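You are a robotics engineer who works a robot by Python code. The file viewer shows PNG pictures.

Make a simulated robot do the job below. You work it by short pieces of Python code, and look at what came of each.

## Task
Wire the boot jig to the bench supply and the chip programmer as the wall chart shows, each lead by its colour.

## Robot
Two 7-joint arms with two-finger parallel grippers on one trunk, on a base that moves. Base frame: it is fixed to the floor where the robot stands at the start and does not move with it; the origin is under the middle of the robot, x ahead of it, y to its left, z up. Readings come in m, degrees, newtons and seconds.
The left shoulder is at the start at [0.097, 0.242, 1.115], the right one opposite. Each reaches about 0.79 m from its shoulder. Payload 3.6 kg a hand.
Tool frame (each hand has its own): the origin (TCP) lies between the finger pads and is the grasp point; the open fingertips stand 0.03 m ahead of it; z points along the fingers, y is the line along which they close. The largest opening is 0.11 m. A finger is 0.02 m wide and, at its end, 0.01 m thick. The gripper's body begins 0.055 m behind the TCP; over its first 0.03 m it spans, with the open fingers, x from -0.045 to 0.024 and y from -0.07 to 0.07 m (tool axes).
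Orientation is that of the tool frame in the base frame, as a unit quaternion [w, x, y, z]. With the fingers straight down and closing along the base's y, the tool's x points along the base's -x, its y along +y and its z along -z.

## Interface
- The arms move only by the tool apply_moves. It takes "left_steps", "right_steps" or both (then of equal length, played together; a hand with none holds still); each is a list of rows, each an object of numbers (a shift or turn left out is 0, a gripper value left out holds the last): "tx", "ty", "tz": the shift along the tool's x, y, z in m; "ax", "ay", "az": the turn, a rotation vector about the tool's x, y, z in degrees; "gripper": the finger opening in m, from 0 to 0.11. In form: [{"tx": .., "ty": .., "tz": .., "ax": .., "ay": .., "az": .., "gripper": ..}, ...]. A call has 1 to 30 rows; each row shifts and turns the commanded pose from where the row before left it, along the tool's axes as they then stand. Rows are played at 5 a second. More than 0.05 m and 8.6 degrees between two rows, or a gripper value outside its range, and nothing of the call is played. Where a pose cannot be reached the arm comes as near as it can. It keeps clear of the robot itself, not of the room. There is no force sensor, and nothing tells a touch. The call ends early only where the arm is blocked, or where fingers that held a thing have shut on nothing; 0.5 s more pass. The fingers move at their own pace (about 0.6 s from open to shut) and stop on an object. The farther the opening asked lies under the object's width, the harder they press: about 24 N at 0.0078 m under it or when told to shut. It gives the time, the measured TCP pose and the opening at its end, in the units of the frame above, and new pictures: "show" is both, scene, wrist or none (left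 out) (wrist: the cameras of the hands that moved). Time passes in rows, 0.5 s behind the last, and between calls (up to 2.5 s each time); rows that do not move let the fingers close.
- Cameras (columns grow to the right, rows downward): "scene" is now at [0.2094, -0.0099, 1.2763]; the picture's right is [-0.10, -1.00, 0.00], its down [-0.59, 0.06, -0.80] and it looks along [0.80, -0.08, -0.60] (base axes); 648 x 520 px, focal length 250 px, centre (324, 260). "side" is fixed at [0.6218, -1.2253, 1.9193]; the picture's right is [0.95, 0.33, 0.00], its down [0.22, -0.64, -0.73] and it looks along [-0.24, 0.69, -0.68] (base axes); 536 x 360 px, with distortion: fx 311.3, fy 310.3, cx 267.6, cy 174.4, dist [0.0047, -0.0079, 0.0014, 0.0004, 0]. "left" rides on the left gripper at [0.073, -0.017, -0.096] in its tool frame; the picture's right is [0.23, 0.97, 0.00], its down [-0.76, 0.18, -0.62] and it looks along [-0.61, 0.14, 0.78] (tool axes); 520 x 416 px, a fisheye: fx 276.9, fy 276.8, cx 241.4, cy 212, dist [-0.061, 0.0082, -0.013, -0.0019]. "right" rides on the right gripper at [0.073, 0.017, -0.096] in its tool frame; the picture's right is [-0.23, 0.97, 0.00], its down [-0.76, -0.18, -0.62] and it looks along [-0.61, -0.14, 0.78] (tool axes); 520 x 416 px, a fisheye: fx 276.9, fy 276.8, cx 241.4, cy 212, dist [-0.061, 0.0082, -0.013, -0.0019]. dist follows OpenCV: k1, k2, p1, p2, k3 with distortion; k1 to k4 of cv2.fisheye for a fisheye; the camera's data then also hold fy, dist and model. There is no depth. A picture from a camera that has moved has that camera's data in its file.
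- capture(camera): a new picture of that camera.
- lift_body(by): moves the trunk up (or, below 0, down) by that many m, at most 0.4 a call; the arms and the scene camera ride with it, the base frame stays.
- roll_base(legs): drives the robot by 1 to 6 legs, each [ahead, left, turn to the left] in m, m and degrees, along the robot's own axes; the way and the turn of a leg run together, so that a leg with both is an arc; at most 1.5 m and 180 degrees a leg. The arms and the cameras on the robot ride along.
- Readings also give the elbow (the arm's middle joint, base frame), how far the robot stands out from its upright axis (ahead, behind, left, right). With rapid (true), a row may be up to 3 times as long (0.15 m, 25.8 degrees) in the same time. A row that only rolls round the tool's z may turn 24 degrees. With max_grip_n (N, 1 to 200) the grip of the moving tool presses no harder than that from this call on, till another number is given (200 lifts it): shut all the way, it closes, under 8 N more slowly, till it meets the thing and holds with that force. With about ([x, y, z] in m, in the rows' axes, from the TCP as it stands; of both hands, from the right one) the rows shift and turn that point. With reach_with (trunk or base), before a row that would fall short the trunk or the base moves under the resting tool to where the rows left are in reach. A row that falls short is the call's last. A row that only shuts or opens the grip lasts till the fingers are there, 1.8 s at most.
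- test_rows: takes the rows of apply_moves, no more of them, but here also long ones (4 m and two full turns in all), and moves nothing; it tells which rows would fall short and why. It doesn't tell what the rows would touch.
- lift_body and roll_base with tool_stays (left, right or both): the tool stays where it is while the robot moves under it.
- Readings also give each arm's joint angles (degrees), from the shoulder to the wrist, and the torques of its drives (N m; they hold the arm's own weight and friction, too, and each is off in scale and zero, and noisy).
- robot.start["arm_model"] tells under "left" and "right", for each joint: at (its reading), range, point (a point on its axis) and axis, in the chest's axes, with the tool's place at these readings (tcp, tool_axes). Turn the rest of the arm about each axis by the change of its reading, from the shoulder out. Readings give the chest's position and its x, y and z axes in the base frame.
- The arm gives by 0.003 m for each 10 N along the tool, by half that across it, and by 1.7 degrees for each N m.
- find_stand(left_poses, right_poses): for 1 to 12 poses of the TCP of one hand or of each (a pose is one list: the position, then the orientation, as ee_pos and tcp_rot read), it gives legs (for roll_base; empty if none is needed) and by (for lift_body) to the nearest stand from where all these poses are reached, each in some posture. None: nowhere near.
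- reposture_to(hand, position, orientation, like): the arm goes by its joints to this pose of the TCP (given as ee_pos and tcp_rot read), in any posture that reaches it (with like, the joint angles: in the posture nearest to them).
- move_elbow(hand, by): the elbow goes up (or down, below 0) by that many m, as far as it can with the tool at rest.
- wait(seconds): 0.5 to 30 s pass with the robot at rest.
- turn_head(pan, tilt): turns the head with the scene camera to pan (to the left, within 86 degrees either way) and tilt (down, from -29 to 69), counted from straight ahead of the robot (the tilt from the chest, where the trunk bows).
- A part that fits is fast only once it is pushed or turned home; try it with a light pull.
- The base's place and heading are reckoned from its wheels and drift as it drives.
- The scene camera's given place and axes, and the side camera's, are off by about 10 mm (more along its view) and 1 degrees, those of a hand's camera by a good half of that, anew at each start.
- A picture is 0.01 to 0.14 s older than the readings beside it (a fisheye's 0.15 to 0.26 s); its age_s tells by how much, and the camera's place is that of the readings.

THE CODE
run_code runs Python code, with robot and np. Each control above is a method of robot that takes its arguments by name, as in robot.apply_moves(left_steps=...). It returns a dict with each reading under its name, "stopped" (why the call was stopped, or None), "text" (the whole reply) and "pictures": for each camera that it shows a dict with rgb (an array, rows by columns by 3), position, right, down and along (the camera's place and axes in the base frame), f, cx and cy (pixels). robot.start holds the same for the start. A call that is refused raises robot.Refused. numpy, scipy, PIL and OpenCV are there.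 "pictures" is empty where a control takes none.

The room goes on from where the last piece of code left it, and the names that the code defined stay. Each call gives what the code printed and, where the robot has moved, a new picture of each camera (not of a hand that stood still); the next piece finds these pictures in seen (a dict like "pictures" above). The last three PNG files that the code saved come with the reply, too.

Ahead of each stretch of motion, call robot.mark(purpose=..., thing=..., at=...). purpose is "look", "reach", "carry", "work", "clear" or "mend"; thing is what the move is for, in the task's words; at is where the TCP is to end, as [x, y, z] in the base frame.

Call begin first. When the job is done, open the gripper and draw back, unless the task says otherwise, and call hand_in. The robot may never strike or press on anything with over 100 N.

Request:
begin()

```text
The code runs in /workdir/runs/start0.
time: 0.0
left_ee_pos: [0.4559, 0.1076, 1.1453]
left_tcp_rot: [0.002, -0.001, 1.0, -0.002]
left_width: 0.11
left_joint angles: [141.4, 27.9, -99.5, 97.3, 163.9, -116.6, 107.2]
left_joint torques: [12.3, 0.37, 5.2, -3.71, 0.01, 0.11, 0.09]
left_elbow: [0.3224, 0.364, 1.2912]
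right_ee_pos: [0.3381, -0.2357, 1.1782]
right_tcp_rot: [0.0, 0.0, 1.0, 0.0]
right_width: 0.1101
right_joint angles: [139.4, 55.3, -78.5, 120.5, -107.4, 147.4, -163.5]
right_joint torques: [10.56, -2.07, 3.22, -4.15, 0.1, -0.02, -0.07]
right_elbow: [0.2524, -0.4826, 1.2422]
trunk travel left (down, up): [-0.232, 0.531]
robot x, y, heading: [0.0037, -0.0008, 0.2]
stands out: [0.509, 0.27, 0.428, 0.549]
chest position: [0.0783, -0.0013, 1.1187]
chest axes: [[0.9764, 0.0, -0.2159], [0.0, 1.0, 0.0001], [0.2159, -0.0001, 0.9764]]
head pan, tilt: [-5.7, 36.6]
at 0 s; pictures: scene, right, left, side
```

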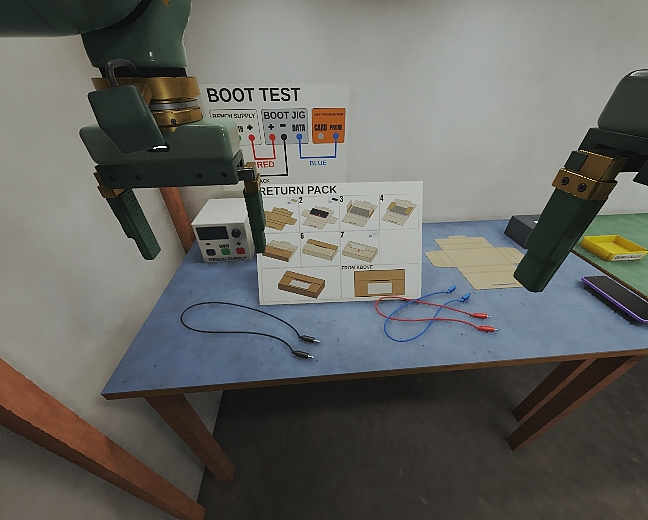

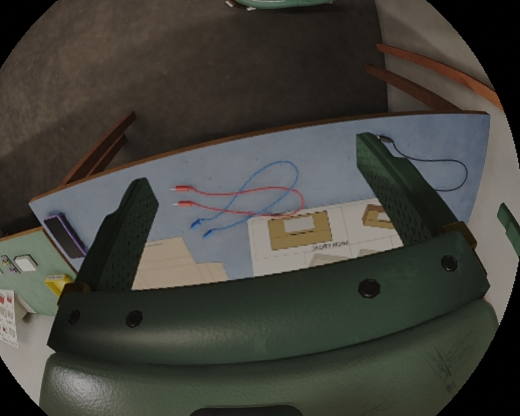

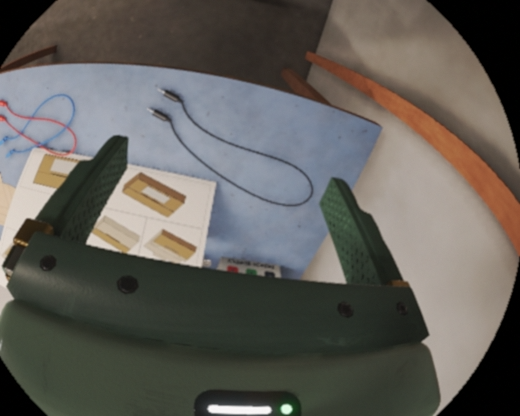

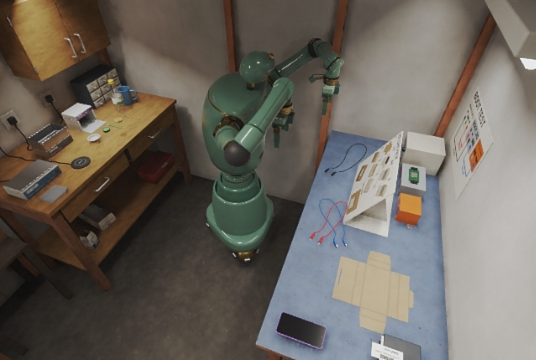

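```python
from PIL import Image
import cv2, json
def save(img,name,crop=None,s=3):
    a=img['rgb'] if isinstance(img,dict) else img
    if crop: a=a[crop[1]:crop[3],crop[0]:crop[2]]
    a=cv2.resize(np.ascontiguousarray(a),None,fx=s,fy=s,interpolation=cv2.INTER_CUBIC)
    Image.fromarray(a).save(name)
P=robot.start['pictures']
for k,v in P.items(): print(k,{a:b for a,b in v.items() if a!='rgb'})
print({k:v for k,v in robot.start.items() if k not in('pictures','text')})
save(P['scene'],'a.png',(170,70,440,320),4)
save(P['side'],'b.png',(290,80,510,300),5)
save(P['scene'],'c.png',(160,260,520,380),4)
```

```text
scene {'position': array([ 0.2094, -0.0099,  1.2763]), 'right': array([-0.0991, -0.9951,  0.    ]), 'down': array([-0.594 ,  0.0592, -0.8023]), 'along': array([ 0.7983, -0.0795, -0.597 ]), 'f': 249.8, 'cx': 324.0, 'cy': 260.0, 'age_s': 0.031}
right {'position': array([ 0.2639, -0.2192,  1.2736]), 'right': array([2.284e-01, 9.735e-01, 9.000e-04]), 'down': array([ 0.7615, -0.1793,  0.6229]), 'along': array([ 0.6065, -0.1416, -0.7824]), 'f': 276.9, 'cx': 241.4, 'cy': 212.0, 'fy': 276.8, 'dist': array([-0.061 ,  0.0082, -0.013 , -0.0019]), 'model': 'fisheye', 'age_s': 0.169}
left {'position': array([0.3831, 0.0915, 1.2384]), 'right': array([-0.2311,  0.9729, -0.0046]), 'down': array([0.7582, 0.1831, 0.6257]), 'along': array([ 0.6096,  0.1411, -0.78  ]), 'f': 276.9, 'cx': 241.4, 'cy': 212.0, 'fy': 276.8, 'dist': array([-0.061 ,  0.0082, -0.013 , -0.0019]), 'model': 'fisheye', 'age_s': 0.219}
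side {'position': array([ 0.6218, -1.2253,  1.9193]), 'right': array([0.9456, 0.3254, 0.    ]), 'down': array([ 0.2217, -0.6442, -0.732 ]), 'along': array([-0.2382,  0.6922, -0.6813]), 'f': 311.3, 'cx': 267.6, 'cy': 174.4, 'fy': 310.3, 'dist': array([ 0.0047, -0.0079,  0.0014,  0.0004,  0.    ]), 'model': 'radial', 'age_s': 0.044}
{'stopped': None, 'time': 0.0, 'left_ee_pos': [0.4559, 0.1076, 1.1453], 'left_tcp_rot': [0.002, -0.001, 1.0, -0.002], 'left_width': 0.11, 'left_joint angles': [141.4, 27.9, -99.5, 97.3, 163.9, -116.6, 107.2], 'left_joint torques': [12.3, 0.37, 5.2, -3.71, 0.01, 0.11, 0.09], 'left_elbow': [0.3224, 0.364, 1.2912], 'right_ee_pos': [0.3381, -0.2357, 1.1782], 'right_tcp_rot': [0.0, 0.0, 1.0, 0.0], 'right_width': 0.1101, 'right_joint angles': [139.4, 55.3, -78.5, 120.5, -107.4, 147.4, -163.5], 'right_joint torques': [10.56, -2.07, 3.22, -4.15, 0.1, -0.02, -0.07], 'right_elbow': [0.2524, -0.4826, 1.2422], 'trunk travel left (down, up)': [-0.232, 0.531], 'robot x, y, heading': [0.0037, -0.0008, 0.2], 'stands out': [0.509, 0.27, 0.428, 0.549], 'chest position': [0.0783, -0.0013, 1.1187], 'chest axes': [[0.9764, 0.0, -0.2159], [0.0, 1.0, 0.0001], [0.2159, -0.0001, 0.9764]], 'head pan, tilt': [-5.7, 36.6], 'arm_model': {'left': {'at': [141.43, 27.95, -99.5, 97.28, 163.86, -116.63, 107.24], 'range': [[-66.0, 170.0], [-23.0, 147.0], [-147.0, 147.0], [2.0, 144.0], [-164.0, 164.0], [-164.0, 164.0], [-172.0, 172.0]], 'point': [[0.0193, 0.1738, 0.0002], [0.0193, 0.2418, 0.0001], [0.0709, 0.2857, 0.0648], [0.2032, 0.3626, 0.2233], [0.2524, 0.2878, 0.2598], [0.3198, 0.107, 0.2929], [0.3319, 0.1068, 0.2393]], 'axis': [[0.0, -1.0, 0.0001], [-0.7822, 0.0001, 0.6231], [-0.5504, -0.4687, -0.6909], [0.7232, 0.1458, -0.6751], [-0.344, 0.9236, -0.1691], [-0.9178, 0.2554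, 0.3041], [-0.2209, 0.0033, 0.9753]], 'slides': [False, False, False, False, False, False, False], 'tcp': [0.3617, 0.1063, 0.1076], 'tool_axes': [[-0.9753, -0.0035, -0.2209], [-0.0027, 1.0, -0.004], [0.2209, -0.0033, -0.9753]]}, 'right': {'at': [139.36, 55.28, -78.45, 120.45, -107.45, 147.4, -163.48], 'range': [[-66.0, 170.0], [-23.0, 147.0], [-147.0, 147.0], [2.0, 144.0], [-164.0, 164.0], [-164.0, 164.0], [-172.0, 172.0]], 'point': [[0.0193, -0.1736, 0.0002], [0.0193, -0.2416, 0.0002], [0.054, -0.3186, 0.0407], [0.1458, -0.4818, 0.1568], [0.1729, -0.4115, 0.2173], [0.1989, -0.2357, 0.2996], [0.2108, -0.2357, 0.2459]], 'axis': [[0.0, -1.0, 0.0001], [0.7592, -0.0001, -0.6508], [0.3707, -0.8219, 0.4325], [-0.8509, -0.114, 0.5128], [0.1329, 0.8977, 0.4201], [-0.1324, 0.8302, -0.5415], [0.2159, 0.0, -0.9764]], 'slides': [False, False, False, False, False, False, False], 'tcp': [0.24, -0.2357, 0.1141], 'tool_axes': [[-0.9764, 0.0, -0.2159], [0.0, 1.0, 0.0], [0.2159, 0.0, -0.9764]]}}}
at 0 s; pictures: a.png, b.png, c.png
```

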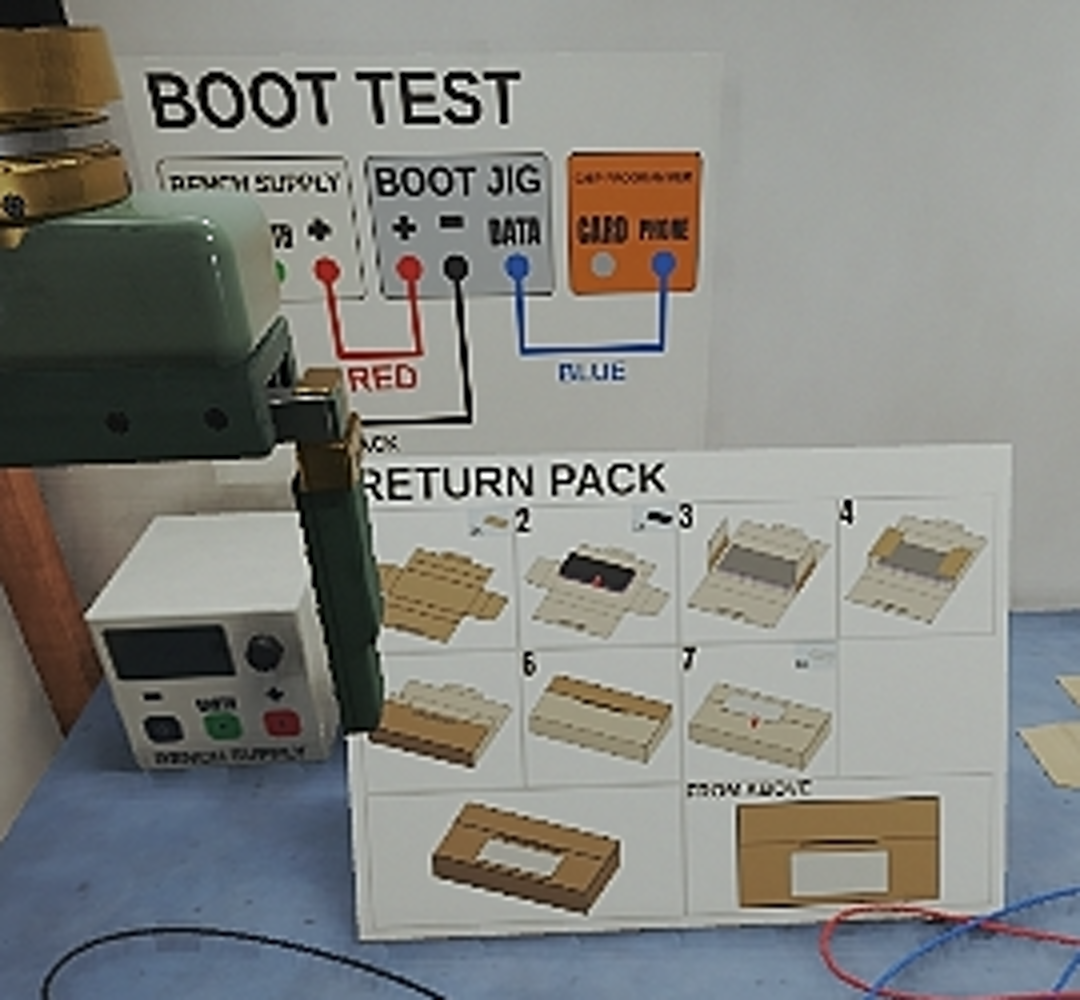

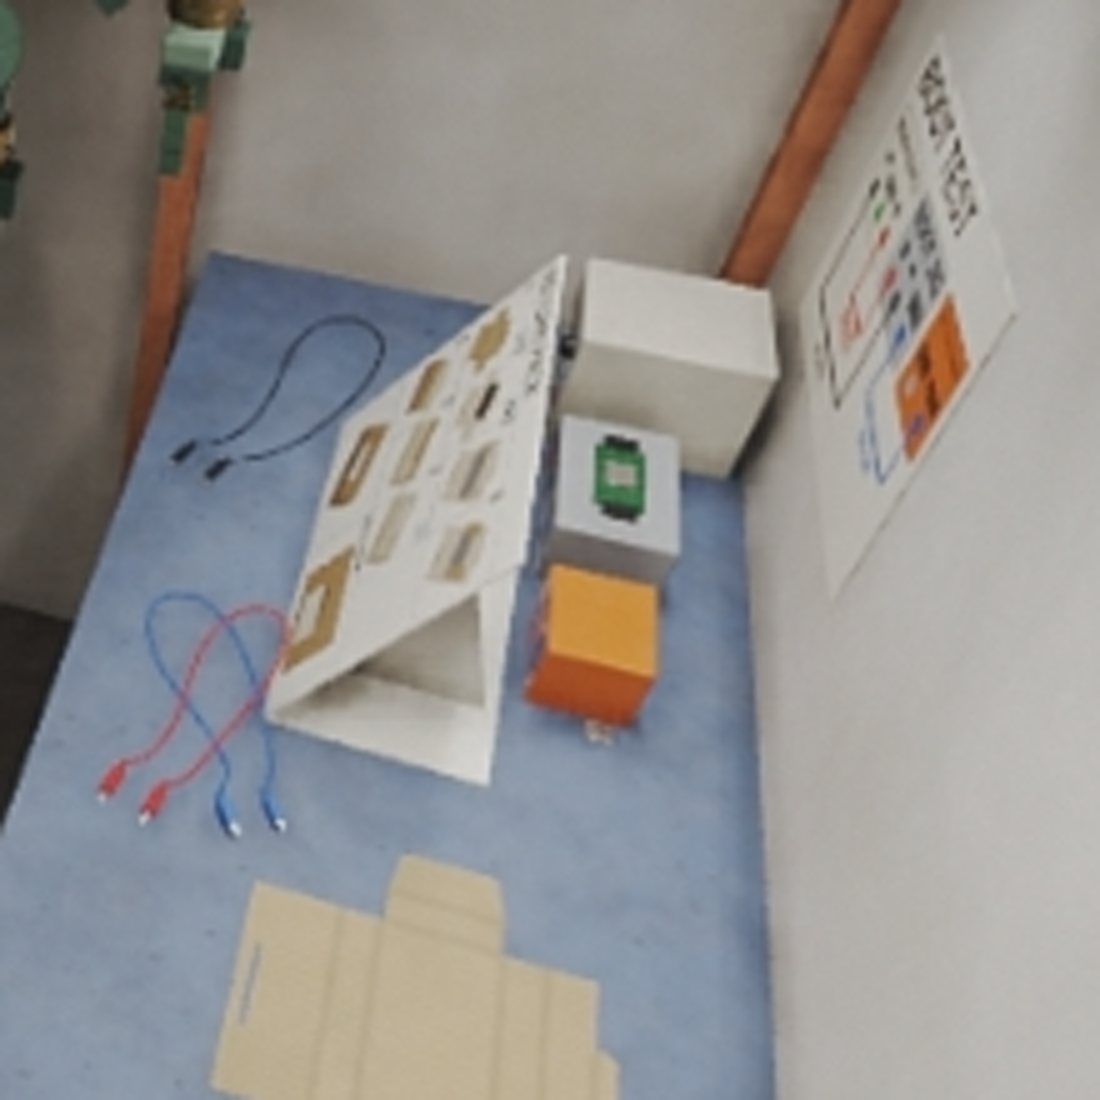

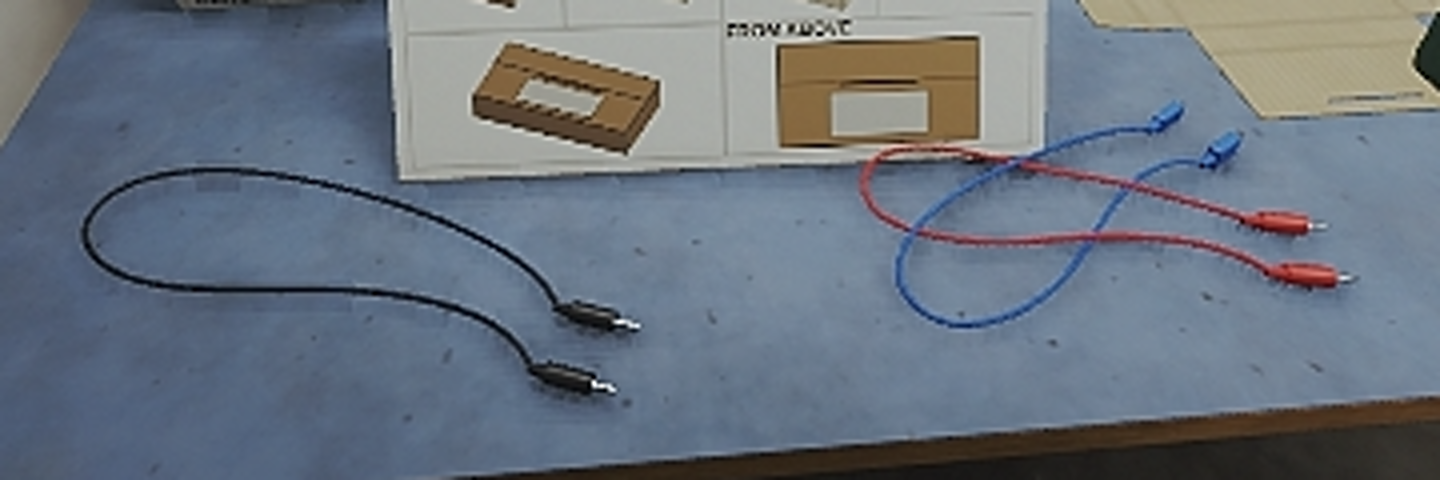

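```python
from scipy.spatial.transform import Rotation as Rot
np.set_printoptions(precision=4,suppress=True,linewidth=150)
def Kof(c): return np.array([[c['f'],0,c['cx']],[0,c.get('fy',c['f']),c['cy']],[0,0,1.]])
def Rof(c): return np.stack([c['right'],c['down'],c['along']],1)
def ray(c,uv):
    p=np.array(uv,float).reshape(1,1,2)
    if c.get('model')=='fisheye': n=cv2.fisheye.undistortPoints(p,Kof(c),np.array(c['dist'],float)).ravel()
    elif 'dist' in c: n=cv2.undistortPoints(p,Kof(c),np.array(c['dist'],float)).ravel()
    else: n=np.array([(uv[0]-c['cx'])/c['f'],(uv[1]-c['cy'])/c['f']])
    d=Rof(c)@np.array([n[0],n[1],1.]); return np.array(c['position'],float),d/np.linalg.norm(d)
def proj(c,X):
    X=np.atleast_2d(np.array(X,float)); q=(X-c['position'])@Rof(c)
    if c.get('model')=='fisheye':
        r=np.hypot(q[:,0],q[:,1]); th=np.arctan2(r,q[:,2]); k=c['dist']
        td=th*(1+k[0]*th**2+k[1]*th**4+k[2]*th**6+k[3]*th**8)
        n=q[:,:2]*(td/np.maximum(r,1e-12))[:,None]
        o=n*[c['f'],c['fy']]+[c['cx'],c['cy']]
    elif 'dist' in c: o=cv2.projectPoints(q,np.zeros(3),np.zeros(3),Kof(c),np.array(c['dist'],float))[0].reshape(-1,2)
    else: o=q[:,:2]/q[:,2:]*c['f']+[c['cx'],c['cy']]
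    return o if len(o)>1 else o[0]
def tri(*obs):
    A=np.zeros((3,3));b=np.zeros(3);rs=[]
    for c,uv in obs:
        o,d=ray(c,uv);M=np.eye(3)-np.outer(d,d);A+=M;b+=M@o;rs.append((o,M))
    X=np.linalg.solve(A,b);return X,[round(float(np.linalg.norm(M@(X-o))),4) for o,M in rs]
def onz(c,uv,z):
    o,d=ray(c,uv);return o+d*(z-o[2])/d[2]
def onx(c,uv,x):
    o,d=ray(c,uv);return o+d*(x-o[0])/d[0]
S,D,L,R_=P['scene'],P['side'],P['left'],P['right']
b=lambda u,v:(290+(u+.5)/5-.5,80+(v+.5)/5-.5)
a=lambda u,v:(170+(u+.5)/4-.5,70+(v+.5)/4-.5)
c=lambda u,v:(160+(u+.5)/4-.5,260+(v+.5)/4-.5)
print('sign TR',tri((S,a(1012,445)),(D,b(524,568))))
print('sign BR',tri((S,a(1005,915)),(D,b(268,718))))
print('table FL',tri((S,(102,394)),(D,b(212,254))))
print('red1',tri((S,c(1310,275)),(D,b(112,780))))
print('red2',tri((S,c(1282,222)),(D,b(153,802))))
print('blue1',tri((S,c(1222,150)),(D,b(226,815))))
print('blue2',tri((S,c(1166,118)),(D,b(272,810))))
print('blk1',tri((S,c(565,378)),(D,b(185,452))))
print('blk2',tri((S,c(588,315)),(D,b(220,468))))
print('supply TLF',tri((S,a(86,616)),(D,b(586,260))))
print('supply TLB',tri((S,a(156,516)),(D,b(770,290))))
```

```text
sign TR (array([ 0.8044, -0.3123,  1.0676]), [0.0076, 0.0076])
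sign BR (array([ 0.6506, -0.3017,  0.8127]), [0.0093, 0.0093])
table FL (array([0.475 , 0.3785, 0.817 ]), [0.0133, 0.0133])
red1 (array([ 0.5371, -0.4109,  0.8158]), [0.0055, 0.0055])
red2 (array([ 0.5758, -0.4201,  0.8141]), [0.0046, 0.0046])
blue1 (array([ 0.6359, -0.4156,  0.8162]), [0.0056, 0.0056])
blue2 (array([ 0.6713, -0.3969,  0.8138]), [0.0063, 0.0063])
blk1 (array([0.5137, 0.0125, 0.8224]), [0.0094, 0.0094])
blk2 (array([ 0.5523, -0.0003,  0.8213]), [0.0103, 0.0103])
supply TLF (array([0.8747, 0.3078, 0.9463]), [0.0113, 0.0113])
supply TLB (array([1.0552, 0.3082, 0.9471]), [0.0135, 0.0135])
at 0 s; pictures: none, as the robot has not moved
```

```python
zt=0.81
for n,uv in dict(signBRfront=(268,718),signBRback=(488,783),progFRbot=(526,700),progBRbot=(634,727),supBRbot=(728,476),tableFL=(212,254),wall1=(745,480),wall2=(775,1090),card1=(258,882),card2=(405,855),card3=(498,878),card4=(598,980),card5=(214,1085),edge=(0,840)).items():
    print(n,onz(D,b(*uv),zt))
for n,uv in dict(signBL=a(360,938),signBR=a(1005,915),supBL=a(140,770),supBR=a(330,758),tFL=(102,394),tFR=(640,349),wall=(430,223),wall2=(510,219),card1=(474,289),card2=(425,253)).items():
    print(n,onz(S,uv,zt))
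for z in (0.88,0.9,0.92):
    print(z,[onz(D,b(*uv),z) for uv in [(548,654),(657,675),(552,565),(553,527),(564,415),(680,555)]])
save(P['side'],'b.png',(250,180,536,360),4)
save(P['scene'],'a.png',(400,180,648,380),4)
save(P['right'],'c.png',(0,100,400,340),3)
```

```text
signBRfront [ 0.658  -0.2919  0.81  ]
signBRback [ 0.8479 -0.3007  0.81  ]
progFRbot [ 0.875  -0.1951  0.81  ]
progBRbot [ 0.967  -0.1956  0.81  ]
supBRbot [1.0617 0.1843 0.81  ]
tableFL [0.4795 0.4093 0.81  ]
wall1 [1.0781 0.1836 0.81  ]
wall2 [ 1.0627 -0.5147  0.81  ]
card1 [ 0.6767 -0.4633  0.81  ]
card2 [ 0.7874 -0.3979  0.81  ]
card3 [ 0.8612 -0.3955  0.81  ]
card4 [ 0.9392 -0.4645  0.81  ]
card5 [ 0.6736 -0.6451  0.81  ]
edge [ 0.4669 -0.4933  0.81  ]
signBL [0.6632 0.1084 0.81  ]
signBR [ 0.6423 -0.3053  0.81  ]
supBL [0.8586 0.2963 0.81  ]
supBR [0.8599 0.1522 0.81  ]
tFL [0.4671 0.3698 0.81  ]
tFR [ 0.4531 -0.7056  0.81  ]
wall [ 1.0327 -0.5078  0.81  ]
wall2 [ 1.0331 -0.8418  0.81  ]
card1 [ 0.662  -0.4627  0.81  ]
card2 [ 0.8383 -0.4023  0.81  ]
0.88 [array([ 0.875 , -0.2007,  0.88  ]), array([ 0.9642, -0.1948,  0.88  ]), array([ 0.875 , -0.0872,  0.88  ]), array([ 0.8744, -0.0348,  0.88  ]), array([0.8801, 0.139 , 0.88  ]), array([ 0.9867, -0.0349,  0.88  ])]
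0.9 [array([ 0.8701, -0.2204,  0.9   ]), array([ 0.9577, -0.2146,  0.9   ]), array([ 0.8701, -0.1091,  0.9   ]), array([ 0.8695, -0.0577,  0.9   ]), array([0.8751, 0.1128, 0.9   ]), array([ 0.9797, -0.0578,  0.9   ])]
0.92 [array([ 0.8653, -0.2401,  0.92  ]), array([ 0.9511, -0.2344,  0.92  ]), array([ 0.8653, -0.131 ,  0.92  ]), array([ 0.8647, -0.0806,  0.92  ]), array([0.8702, 0.0865, 0.92  ]), array([ 0.9727, -0.0807,  0.92  ])]
at 0 s; pictures: b.png, a.png, c.png
```

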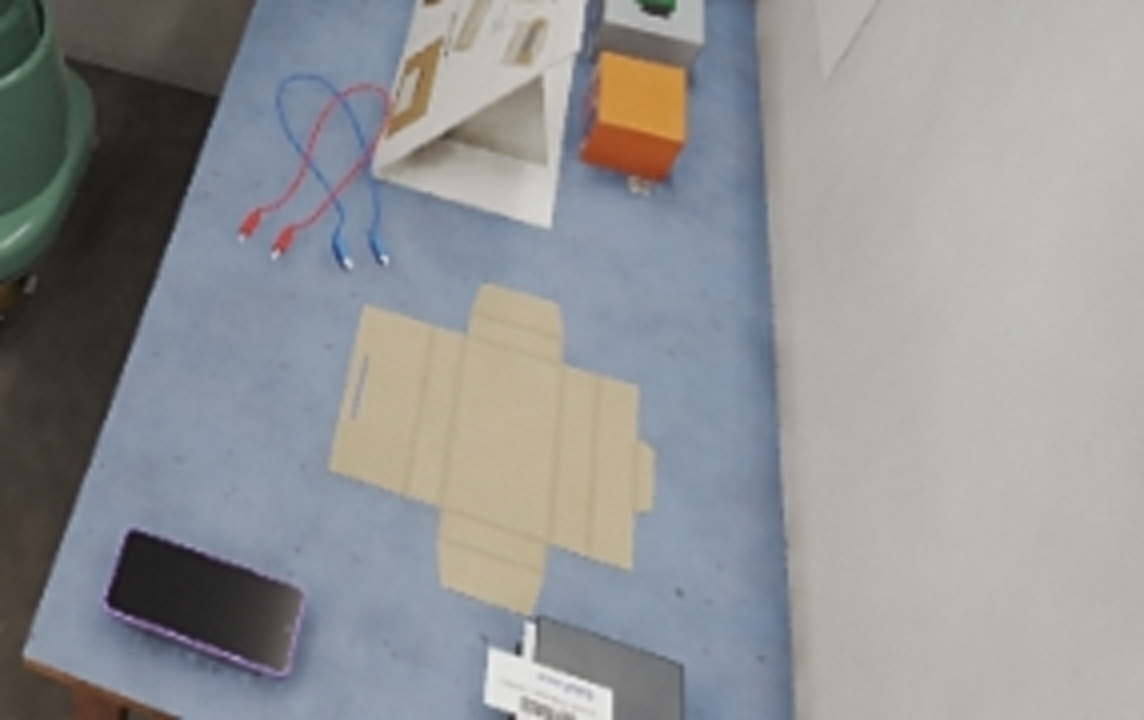

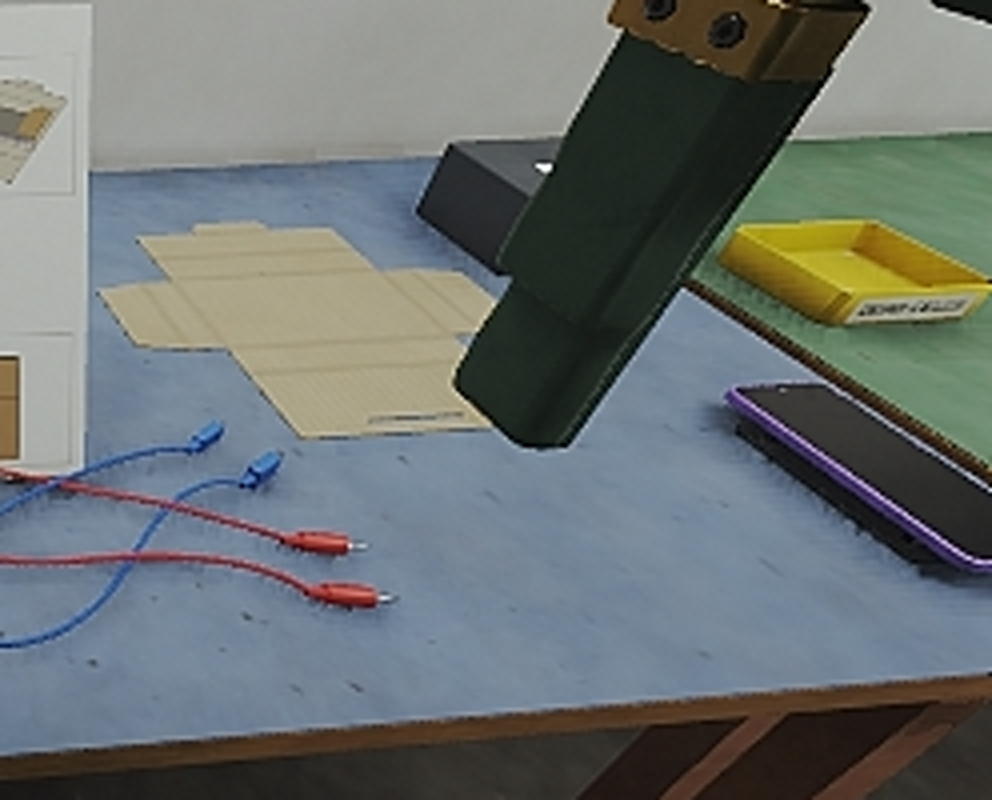

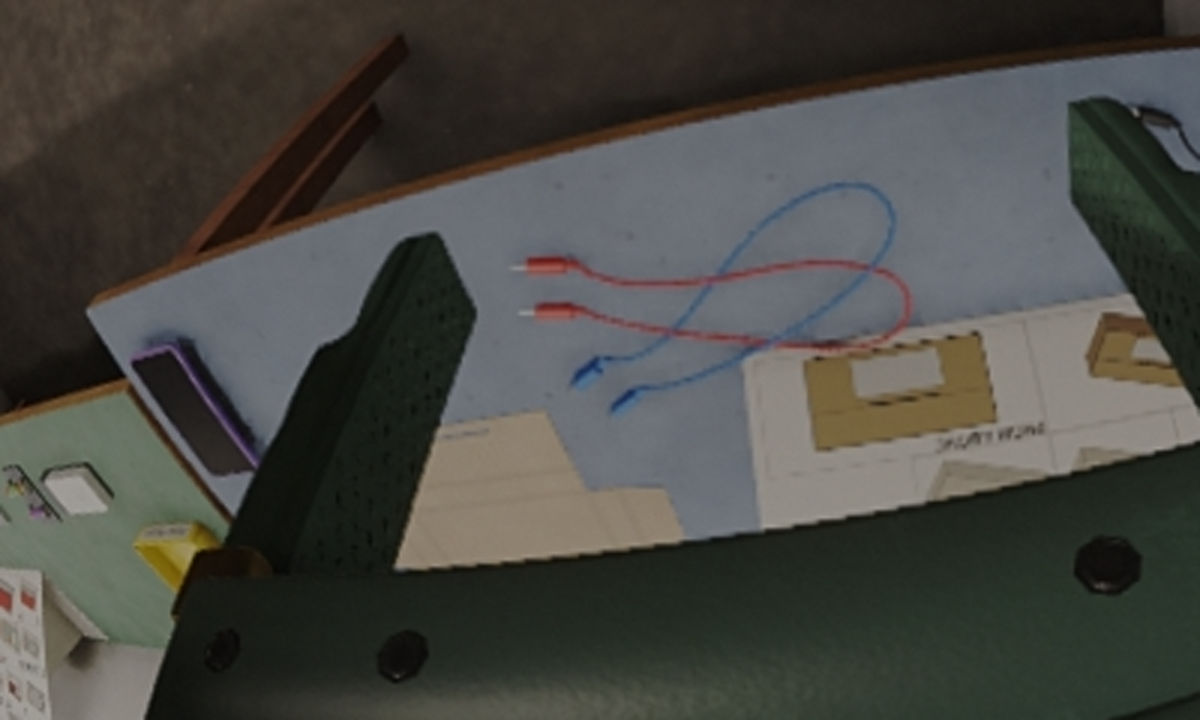

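```python
import time
for uv in [(222,392),(203,490)]: print('wall/floor',onz(S,uv,0))
for uv in [(200,176),(290,203)]: print('wall/floor side',onz(D,uv,0))
def quat(R):
    q=Rot.from_matrix(R).as_quat();return [float(q[3]),float(q[0]),float(q[1]),float(q[2])]
def mat(q): return Rot.from_quat([q[1],q[2],q[3],q[0]]).as_matrix()
R0=np.diag([-1.,1,-1])
def ori(yaw,tilt,roll=0):
    # yaw: heading of tool -x ; tilt>0: fingers lean towards heading
    return Rot.from_euler('z',yaw,degrees=True).as_matrix()@Rot.from_euler('x',roll,degrees=True).as_matrix()@Rot.from_euler('y',-tilt,degrees=True).as_matrix()@R0
print(ori(0,25))
def pose(p,R): return [float(x) for x in p]+quat(R)
print(robot.find_stand(right_poses=[pose([0.795,-0.10,1.05],ori(0,-30))])['text'])
print(robot.find_stand(right_poses=[pose([0.795,-0.10,1.05],ori(0,-30)),pose([0.795,-0.10,1.11],ori(0,-30)),pose([0.85,-0.5,1.11],ori(0,-30))])['text'])
print(robot.find_stand(right_poses=[pose([0.83,y,0.87],ori(0,25)) for y in (0.28,0.19,0,-0.17)])['text'])
ims=[robot.capture(camera='side')['pictures']['side']['rgb'].astype(float) for i in range(6)]
m=np.mean(ims,0).astype(np.uint8); side0=m
save(m,'a.png',(335,150,435,250),10)
save(m,'b.png',(180,20,360,280),4)
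ims=[robot.capture(camera='scene')['pictures']['scene']['rgb'].astype(float) for i in range(6)]
m=np.mean(ims,0).astype(np.uint8); scene0=m
save(m,'c.png',(365,275,505,350),9)
```

```text
wall/floor [0.8656 0.4378 0.    ]
wall/floor [0.4955 0.4268 0.    ]
wall/floor side [-0.6178  0.5069  0.    ]
wall/floor side [ 0.2379  0.457  -0.    ]
[[-0.9063  0.      0.4226]
 [ 0.      1.      0.    ]
 [-0.4226  0.     -0.9063]]
legs: [[0.3, 0.0, 0.0], [0.0, 0.0, 15.0]]
by: 0.0
legs: [[0.375, -0.15, 0.0], [0.0, 0.0, 15.0]]
by: 0.1
legs: [[0.225, 0.15, 0.0], [0.0, 0.0, 15.0]]
by: -0.1
at 0 s; pictures: scene, side, a.png, b.png, c.png
```

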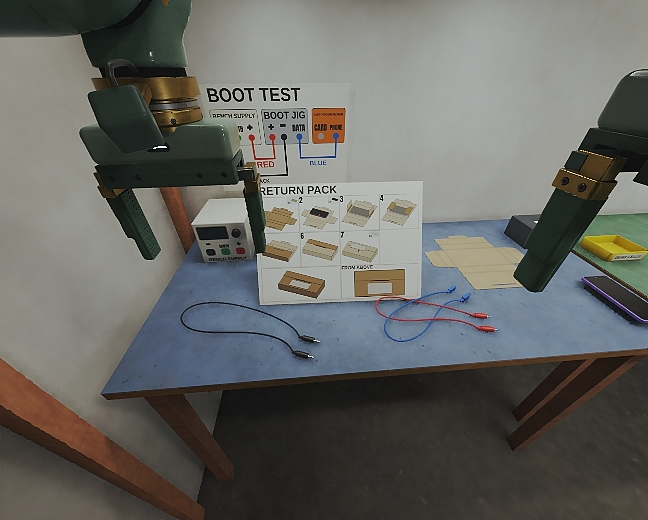

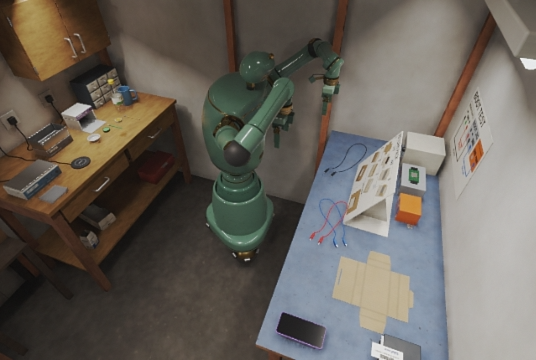

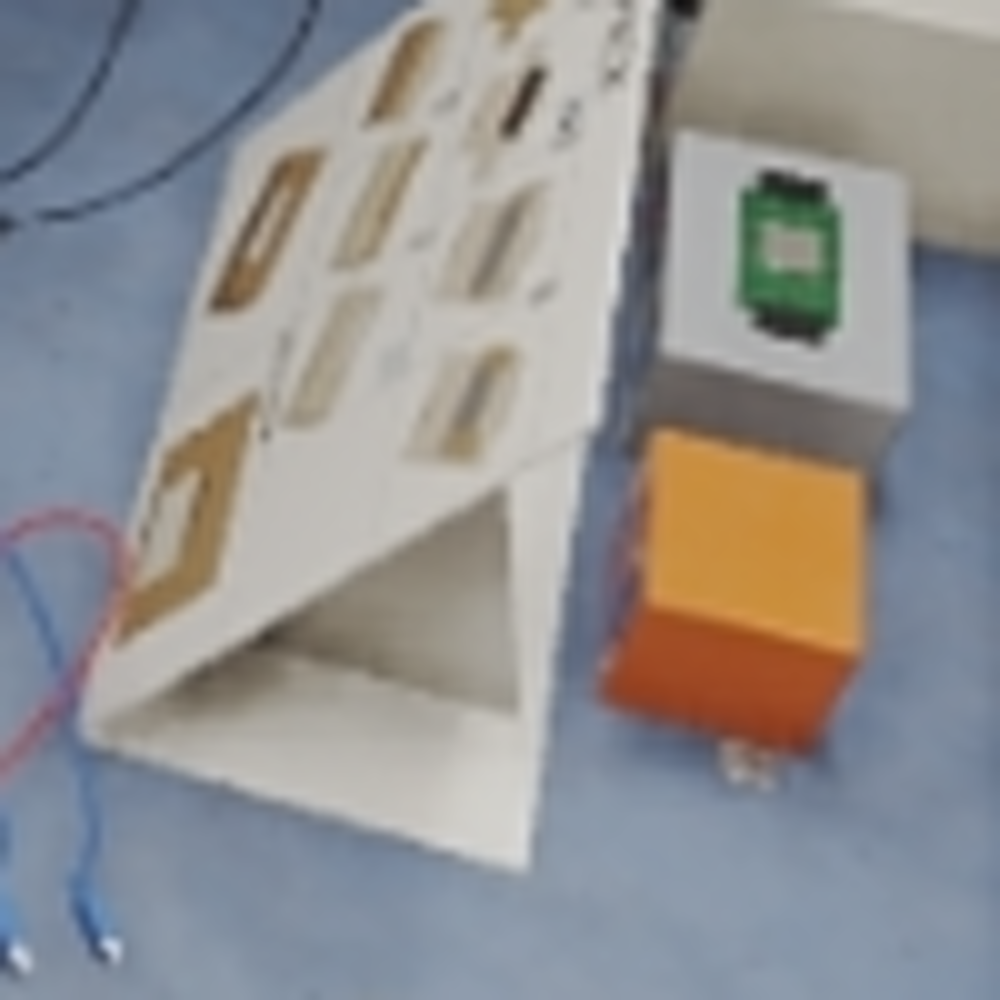

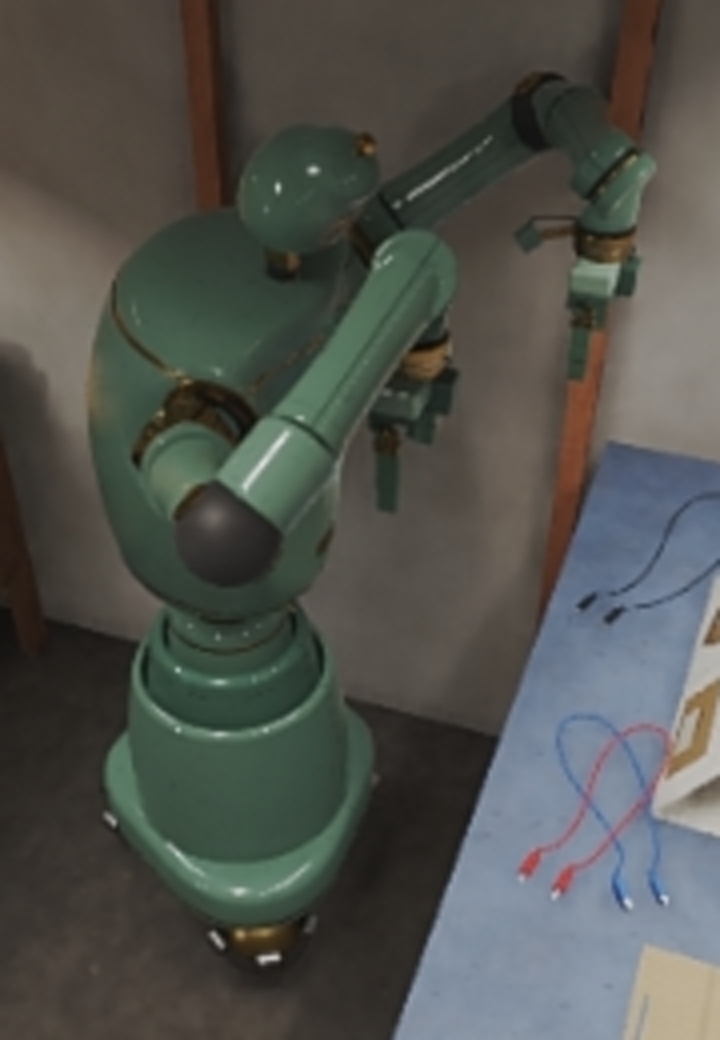

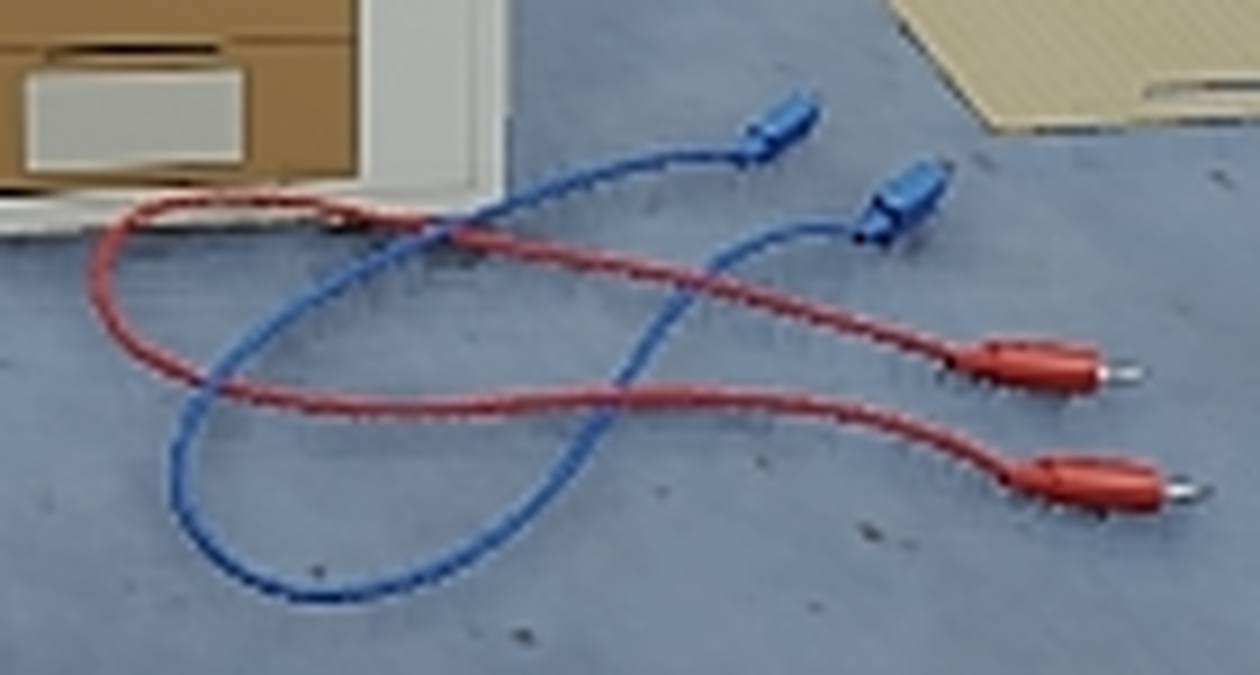

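```python
from scipy.optimize import least_squares
AM=robot.start['arm_model']
def rv(v): return Rot.from_rotvec(v).as_matrix()
def rod(ax,t):
    x,y,z=ax;K=np.array([[0,-z,y],[z,0,-x],[-y,x,0]]);return np.eye(3)+np.sin(t)*K+(1-np.cos(t))*K@K
_AM={h:dict(at=np.array(m['at']),P=np.array(m['point']),A=np.array(m['axis'])/np.linalg.norm(m['axis'],axis=1)[:,None],tcp=np.array(m['tcp']),T=np.array(m['tool_axes']).T,rng=np.array(m['range'])) for h,m in AM.items()}
def fk(h,q,ch):
    m=_AM[h];R=ch[1].copy();t=ch[0].copy();pts=[];axs=[]
    for i in range(7):
        pts.append(R@m['P'][i]+t);axs.append(R@m['A'][i])
        Ri=rod(m['A'][i],np.radians(q[i]-m['at'][i]));t=t+R@(m['P'][i]-Ri@m['P'][i]);R=R@Ri
    return R@m['tcp']+t,R@m['T'],np.array(pts),np.array(axs)
def chest(r): return (np.array(r['chest position']),np.array(r['chest axes']).T)
st=robot.start
for h in('left','right'):
    p,R,pts,_=fk(h,st[h+'_joint angles'],chest(st));print(p,R,pts,sep='\n')
def mkchest(x,y,hd,z=1.1187,bow=12.5,off=0.0746):
    Rz=Rot.from_euler('z',hd,degrees=True).as_matrix()
    return (np.array([x,y,z])+Rz@[off,0,0],Rz@Rot.from_euler('y',bow,degrees=True).as_matrix())
def ik(h,p,R,ch,q0,w=1e-4,elb=None):
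    m=_AM[h];q0=np.clip(np.array(q0,float),m['rng'][:,0]+1.01,m['rng'][:,1]-1.01)
    def f(q):
        a,B,pts,_=fk(h,q,ch)
        r=[a-p,0.2*Rot.from_matrix(B@R.T).as_rotvec(),w*np.radians(q-q0)]
        if elb is not None: r.append(0.01*(pts[3]-elb))
        return np.concatenate(r)
    s=least_squares(f,q0,bounds=(m['rng'][:,0]+1,m['rng'][:,1]-1),max_nfev=60)
    return s.x,np.linalg.norm(s.fun[:6]),fk(h,s.x,ch)[2]
# post and torso
print('post',tri((S,(0,385)),(D,(324,140))), onz(S,(195,520),0))
for y in (0.38,0.40,0.42,0.44):
    for uv in [(0,358),(0,418),(200,515),(180,520)]:
        o,d=ray(S,uv);print(y,(o+d*(y-o[1])/d[1]),end=' ')
    for uv in [(328,135),(321,135)]:
        o,d=ray(D,uv);print('D',(o+d*(y-o[1])/d[1]),end=' ')
    print()
bb=lambda u,v:(180+(u+.5)/4-.5,20+(v+.5)/4-.5)
for uv in [(336,530),(325,580),(300,605),(335,680),(345,780),(88,380),(100,490),(140,585),(380,250)]:
    o,d=ray(D,bb(*uv));print(uv,o+d*(0-o[1])/d[1])
```

```text
[0.4544 0.1046 1.1454]
[[-1.     -0.002   0.0038]
 [-0.002   1.     -0.0032]
 [-0.0038 -0.0032 -1.    ]]
[[0.0972 0.1725 1.1147]
 [0.0972 0.2405 1.1147]
 [0.1616 0.2843 1.1667]
 [0.3251 0.361  1.2928]
 [0.381  0.2861 1.3178]
 [0.4537 0.1053 1.3353]
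 [0.4539 0.1051 1.2804]]
[ 0.337  -0.2371  1.1781]
[[-1.     -0.0007 -0.0007]
 [-0.0007  1.     -0.0005]
 [ 0.0007 -0.0005 -1.    ]]
[[ 0.0972 -0.1749  1.1147]
 [ 0.0972 -0.2429  1.1147]
 [ 0.1398 -0.3199  1.1468]
 [ 0.2544 -0.4832  1.2403]
 [ 0.2939 -0.4128  1.2935]
 [ 0.337  -0.237   1.3681]
 [ 0.337  -0.237   1.3131]]
post (array([0.4511, 0.4326, 0.8131]), [0.0839, 0.0839]) [0.4155 0.4322 0.    ]
0.38 [0.4285 0.38   0.9883] 0.38 [0.3815 0.38   0.9314] 0.38 [0.4074 0.38   0.1137] 0.38 [0.3758 0.38   0.2716] D [0.4628 0.38   0.7912] D [0.4203 0.38   0.7813] 
0.4 [0.4398 0.4    0.9735] 0.4 [0.3903 0.4    0.9137] 0.4 [0.4175 0.4    0.0541] 0.4 [0.3843 0.4    0.2201] D [0.4608 0.4    0.7772] D [0.4178 0.4    0.7671] 
0.42 [0.451  0.42   0.9588] 0.42 [0.3992 0.42   0.896 ] 0.42 [ 0.4277  0.42   -0.0055] 0.42 [0.3929 0.42   0.1685] D [0.4588 0.42   0.7631] D [0.4153 0.42   0.7529] 
0.44 [0.4623 0.44   0.944 ] 0.44 [0.408  0.44   0.8783] 0.44 [ 0.4378  0.44   -0.0652] 0.44 [0.4014 0.44   0.117 ] D [0.4569 0.44   0.749 ] D [0.4128 0.44   0.7387] 
(336, 530) [0.1776 0.     0.8701]
(325, 580) [0.1605 0.     0.776 ]
(300, 605) [0.1214 0.     0.7172]
(335, 680) [0.1734 0.     0.58  ]
(345, 780) [0.1883 0.     0.3524]
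(88, 380) [-0.1675  0.      1.0338]
(100, 490) [-0.178   0.      0.8501]
(140, 585) [-0.1368  0.      0.6816]
(380, 250) [0.2329 0.     1.2822]
at 0 s; pictures: none, as the robot has not moved
```

```python
from scipy.spatial.transform import Slerp
def signR(sgn,roll=0,yaw=0,lean=30):
    z=np.array([-np.sin(np.radians(lean)),0,-np.cos(np.radians(lean))]);x=np.array([0,sgn*1.,0]);y=np.cross(z,x)
    R=np.stack([x,y,z],1)
    n=np.array([-np.cos(np.radians(lean)),0,np.sin(np.radians(lean))])
    return Rot.from_euler('z',yaw,degrees=True).as_matrix()@rod(n,-np.radians(roll))@R   # roll>0: fingers lean to +y
print(signR(1,15))
def track(h,q,ch,wps,n=8,verbose=True):
    p0,Ra,_,_=fk(h,q,ch)
    for name,p1,R1 in wps:
        sl=Slerp([0,1],Rot.from_matrix([Ra,R1]));emax=0;mm=999
        for s in np.linspace(0,1,n+1)[1:]:
            q,e,pts=ik(h,p0+s*(np.array(p1)-p0),sl(s).as_matrix(),ch,q,w=2e-3);emax=max(e,emax)
        if verbose: print(name,np.round(q),'err %.4f'%emax,'elbow',np.round(pts[3],2),'reach %.3f'%np.linalg.norm(pts[5]-pts[1]))
        p0,Ra=np.array(p1),R1
    return q
ch=mkchest(0.25,-0.15,15)
qr=np.array(st['right_joint angles']);ql=np.array(st['left_joint angles'])
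for sg in (1,-1):
  for roll in (0,12):
    print(sg,roll)
    track('right',qr,ch,[('pre',[0.82,-0.12,1.12],signR(sg,roll)),('pick',[0.795,-0.1,1.05],signR(sg,roll)),('up',[0.795,-0.1,1.10],signR(sg,roll)),('ov',[0.82,-0.52,1.10],signR(sg,roll)),('pl',[0.82,-0.52,1.05],signR(sg,roll))])
print('right plugs')
track('right',qr,ch,[('blue',[0.65,-0.40,0.845],ori(-55,25)),('phone',[0.83,-0.17,0.87],ori(0,25)),('data',[0.83,0,0.87],ori(0,25)),('red',[0.55,-0.40,0.845],ori(-105,25)),('jig+',[0.83,0.09,0.87],ori(0,25)),('sup+',[0.83,0.19,0.87],ori(0,25))])
print('left plugs')
track('left',ql,ch,[('black',[0.53,0.02,0.845],ori(-115,25)),('sup-',[0.83,0.28,0.87],ori(0,25)),('jig-',[0.83,0.04,0.87],ori(0,25)),('red',[0.55,-0.40,0.845],ori(-105,25)),('jig+',[0.83,0.09,0.87],ori(0,25)),('sup+',[0.83,0.19,0.87],ori(0,25))])
```

```text
[[ 0.1294  0.866  -0.483 ]
 [ 0.9659  0.      0.2588]
 [ 0.2241 -0.5    -0.8365]]
1 0
pre [ 129.    4. -123.   35. -103.  163. -117.] err 0.0002 elbow [ 0.68 -0.28  1.24] reach 0.590
pick [ 118.   13. -102.   54. -100.  139.  -83.] err 0.0000 elbow [ 0.7  -0.32  1.19] reach 0.561
up [ 125.    9. -107.   48. -100.  149.  -93.] err 0.0000 elbow [ 0.69 -0.31  1.23] reach 0.572
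ov [ 148.   51. -146.   59. -127.  163. -153.] err 0.0078 elbow [ 0.62 -0.54  1.25] reach 0.551
pl [ 140.   55. -138.   61. -127.  158. -146.] err 0.0050 elbow [ 0.63 -0.55  1.22] reach 0.546
1 12
pre [ 116.   17.  -82.   48. -121.  155.  -93.] err 0.0000 elbow [ 0.71 -0.34  1.19] reach 0.572
pick [ 102.   19.  -69.   63. -123.  144.  -74.] err 0.0000 elbow [ 0.72 -0.36  1.12] reach 0.541
up [ 110.   18.  -72.   58. -121.  149.  -79.] err 0.0000 elbow [ 0.71 -0.35  1.16] reach 0.552
ov [ 148.   53. -146.   55. -118.  163. -152.] err 0.0081 elbow [ 0.62 -0.55  1.24] reach 0.560
pl [ 139.   57. -138.   56. -117.  157. -145.] err 0.0054 elbow [ 0.62 -0.56  1.21] reach 0.556
-1 0
pre [ 125.   36.  -92.  104.  -90.   87. -171.] err 0.1968 elbow [ 0.68 -0.45  1.22] reach 0.416
pick [ 127.   32. -103.  108.  -90.   77. -171.] err 0.1937 elbow [ 0.69 -0.43  1.22] reach 0.399
up [ 123.   34.  -91.  105.  -90.   87. -171.] err 0.1803 elbow [ 0.69 -0.44  1.21] reach 0.411
ov [ 165.   62. -146.  127. -112.   87. -171.] err 0.3166 elbow [ 0.56 -0.59  1.24] reach 0.322
pl [ 157.   62. -146.  127. -118.   85. -171.] err 0.3150 elbow [ 0.58 -0.59  1.23] reach 0.320
-1 12
pre [ 122.   40.  -88.  105.  -90.   82. -171.] err 0.1734 elbow [ 0.68 -0.47  1.2 ] reach 0.412
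pick [ 123.   37.  -99.  109.  -90.   72. -171.] err 0.1705 elbow [ 0.69 -0.45  1.2 ] reach 0.395
up [ 120.   37.  -88.  107.  -90.   81. -171.] err 0.1573 elbow [ 0.69 -0.45  1.2 ] reach 0.406
ov [ 169.   70. -146.  124. -107.   82. -171.] err 0.3056 elbow [ 0.54 -0.62  1.21] reach 0.335
pl [ 160.   70. -146.  125. -114.   79. -171.] err 0.3044 elbow [ 0.56 -0.61  1.21] reach 0.330
right plugs
blue [ 103.   71. -117.  143. -163.  118.  -73.] err 0.0326 elbow [ 0.6 -0.6  1.1] reach 0.247
phone [ 105.   36. -107.  108. -145.   89. -113.] err 0.0048 elbow [ 0.7  -0.45  1.12] reach 0.402
data [ 102.    5. -103.   78. -141.   92. -115.] err 0.0000 elbow [ 0.71 -0.28  1.11] reach 0.505
red [  84.   68. -101.  143. -151.  133.  -28.] err 0.0359 elbow [ 0.61 -0.59  1.06] reach 0.247
jig+ [  98.  -14.  -99.   48. -141.   92. -125.] err 0.0117 elbow [ 0.66 -0.18  1.09] reach 0.572
sup+ [  93.  -22.  -90.   38. -148.   83. -125.] err 0.0526 elbow [ 0.63 -0.15  1.07] reach 0.586
left plugs
black [ 68.  43. -74. 131. 114. -99. -17.] err 0.0000 elbow [0.43 0.35 0.98] reach 0.303
sup- [ 80.  39. -65.  76.  87. -85.  43.] err 0.0000 elbow [0.47 0.34 1.03] reach 0.508
jig- [ 83.  16. -75.  85.  80. -97.  80.] err 0.0000 elbow [0.54 0.24 1.02] reach 0.482
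red [ 70. -22. -90.  86.  86. -78.   8.] err 0.0505 elbow [0.54 0.03 0.96] reach 0.478
jig+ [ 87.  24. -81.  86.  84. -89.  75.] err 0.0040 elbow [0.53 0.28 1.04] reach 0.478
sup+ [ 86.  34. -77.  84.  86. -84.  60.] err 0.0000 elbow [0.49 0.32 1.04] reach 0.485
at 0 s; pictures: none, as the robot has not moved
```

```python
LOG=[]
def brief(r,hs=('left','right')):
    print('t',r['time'],'stopped',r['stopped'],'base',r['robot x, y, heading'],'chest',r['chest position'],'out',r['stands out'])
    for h in hs: print(' ',h,r[h+'_ee_pos'],r[h+'_tcp_rot'],'w',r[h+'_width'],'q',r[h+'_joint angles'],'tq',r[h+'_joint torques'],'elb',r[h+'_elbow'])
robot.mark(purpose='reach',thing='RETURN PACK sign that blocks the boot jig',at=[0.795,-0.10,1.05])
r=robot.roll_base(legs=[[0.09,-0.16,0]]);brief(r);S1=r['pictures']['scene'];r1=r
r=robot.lift_body(by=0.14);brief(r);print(r['text'])
cur=r
```

```text
t 2.1 stopped None base [0.0903, -0.1603, -0.1] chest [0.1689, -0.1615, 1.119] out [0.51, 0.325, 0.428, 0.549]
  left [0.5464, -0.0565, 1.1449] [0.001, 0.0, 1.0, -0.002] w 0.11 q [141.5, 27.9, -99.5, 97.2, 163.9, -116.7, 107.2] tq [11.95, 0.33, 5.22, -3.9, 0.08, 0.02, 0.14] elb [0.4162, 0.198, 1.2899]
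  right [0.4283, -0.3972, 1.1783] [0.0, 0.001, 1.0, 0.0] w 0.1101 q [139.4, 55.3, -78.5, 120.4, -107.4, 147.4, -163.5] tq [11.02, -2.31, 3.1, -4.27, 0.12, 0.0, -0.08] elb [0.3421, -0.6441, 1.2429]
t 4.4 stopped None base [0.0902, -0.16, -0.1] chest [0.1251, -0.161, 1.2567] out [0.509, 0.325, 0.412, 0.537]
  left [0.5464, -0.0544, 1.283] [0.003, -0.001, 1.0, -0.001] w 0.11 q [136.1, 23.3, -107.8, 87.0, 163.6, -112.9, 95.8] tq [13.82, 0.78, 5.58, -4.3, 0.08, 0.0, 0.17] elb [0.3777, 0.1765, 1.4429]
  right [0.4284, -0.3983, 1.3169] [0.001, 0.001, 1.0, 0.0] w 0.1101 q [138.6, 52.7, -92.2, 113.3, -104.8, 138.4, -166.5] tq [12.2, -2.85, 3.61, -4.15, 0.13, 0.05, -0.08] elb [0.296, -0.6354, 1.3998]
time: 4.4
left_ee_pos: [0.5464, -0.0544, 1.283]
left_tcp_rot: [0.003, -0.001, 1.0, -0.001]
left_width: 0.11
left_joint angles: [136.1, 23.3, -107.8, 87.0, 163.6, -112.9, 95.8]
left_joint torques: [13.82, 0.78, 5.58, -4.3, 0.08, 0.0, 0.17]
left_elbow: [0.3777, 0.1765, 1.4429]
right_ee_pos: [0.4284, -0.3983, 1.3169]
right_tcp_rot: [0.001, 0.001, 1.0, 0.0]
right_width: 0.1101
right_joint angles: [138.6, 52.7, -92.2, 113.3, -104.8, 138.4, -166.5]
right_joint torques: [12.2, -2.85, 3.61, -4.15, 0.13, 0.05, -0.08]
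right_elbow: [0.296, -0.6354, 1.3998]
trunk travel left (down, up): [-0.372, 0.391]
robot x, y, heading: [0.0902, -0.16, -0.1]
stands out: [0.509, 0.325, 0.412, 0.537]
chest position: [0.1251, -0.161, 1.2567]
chest axes: [[0.9957, -0.0021, -0.0925], [0.0021, 1.0, 0.0], [0.0925, -0.0002, 0.9957]]
head pan, tilt: [-5.7, 36.6]
at 4 s; pictures: scene, right, left, side
```

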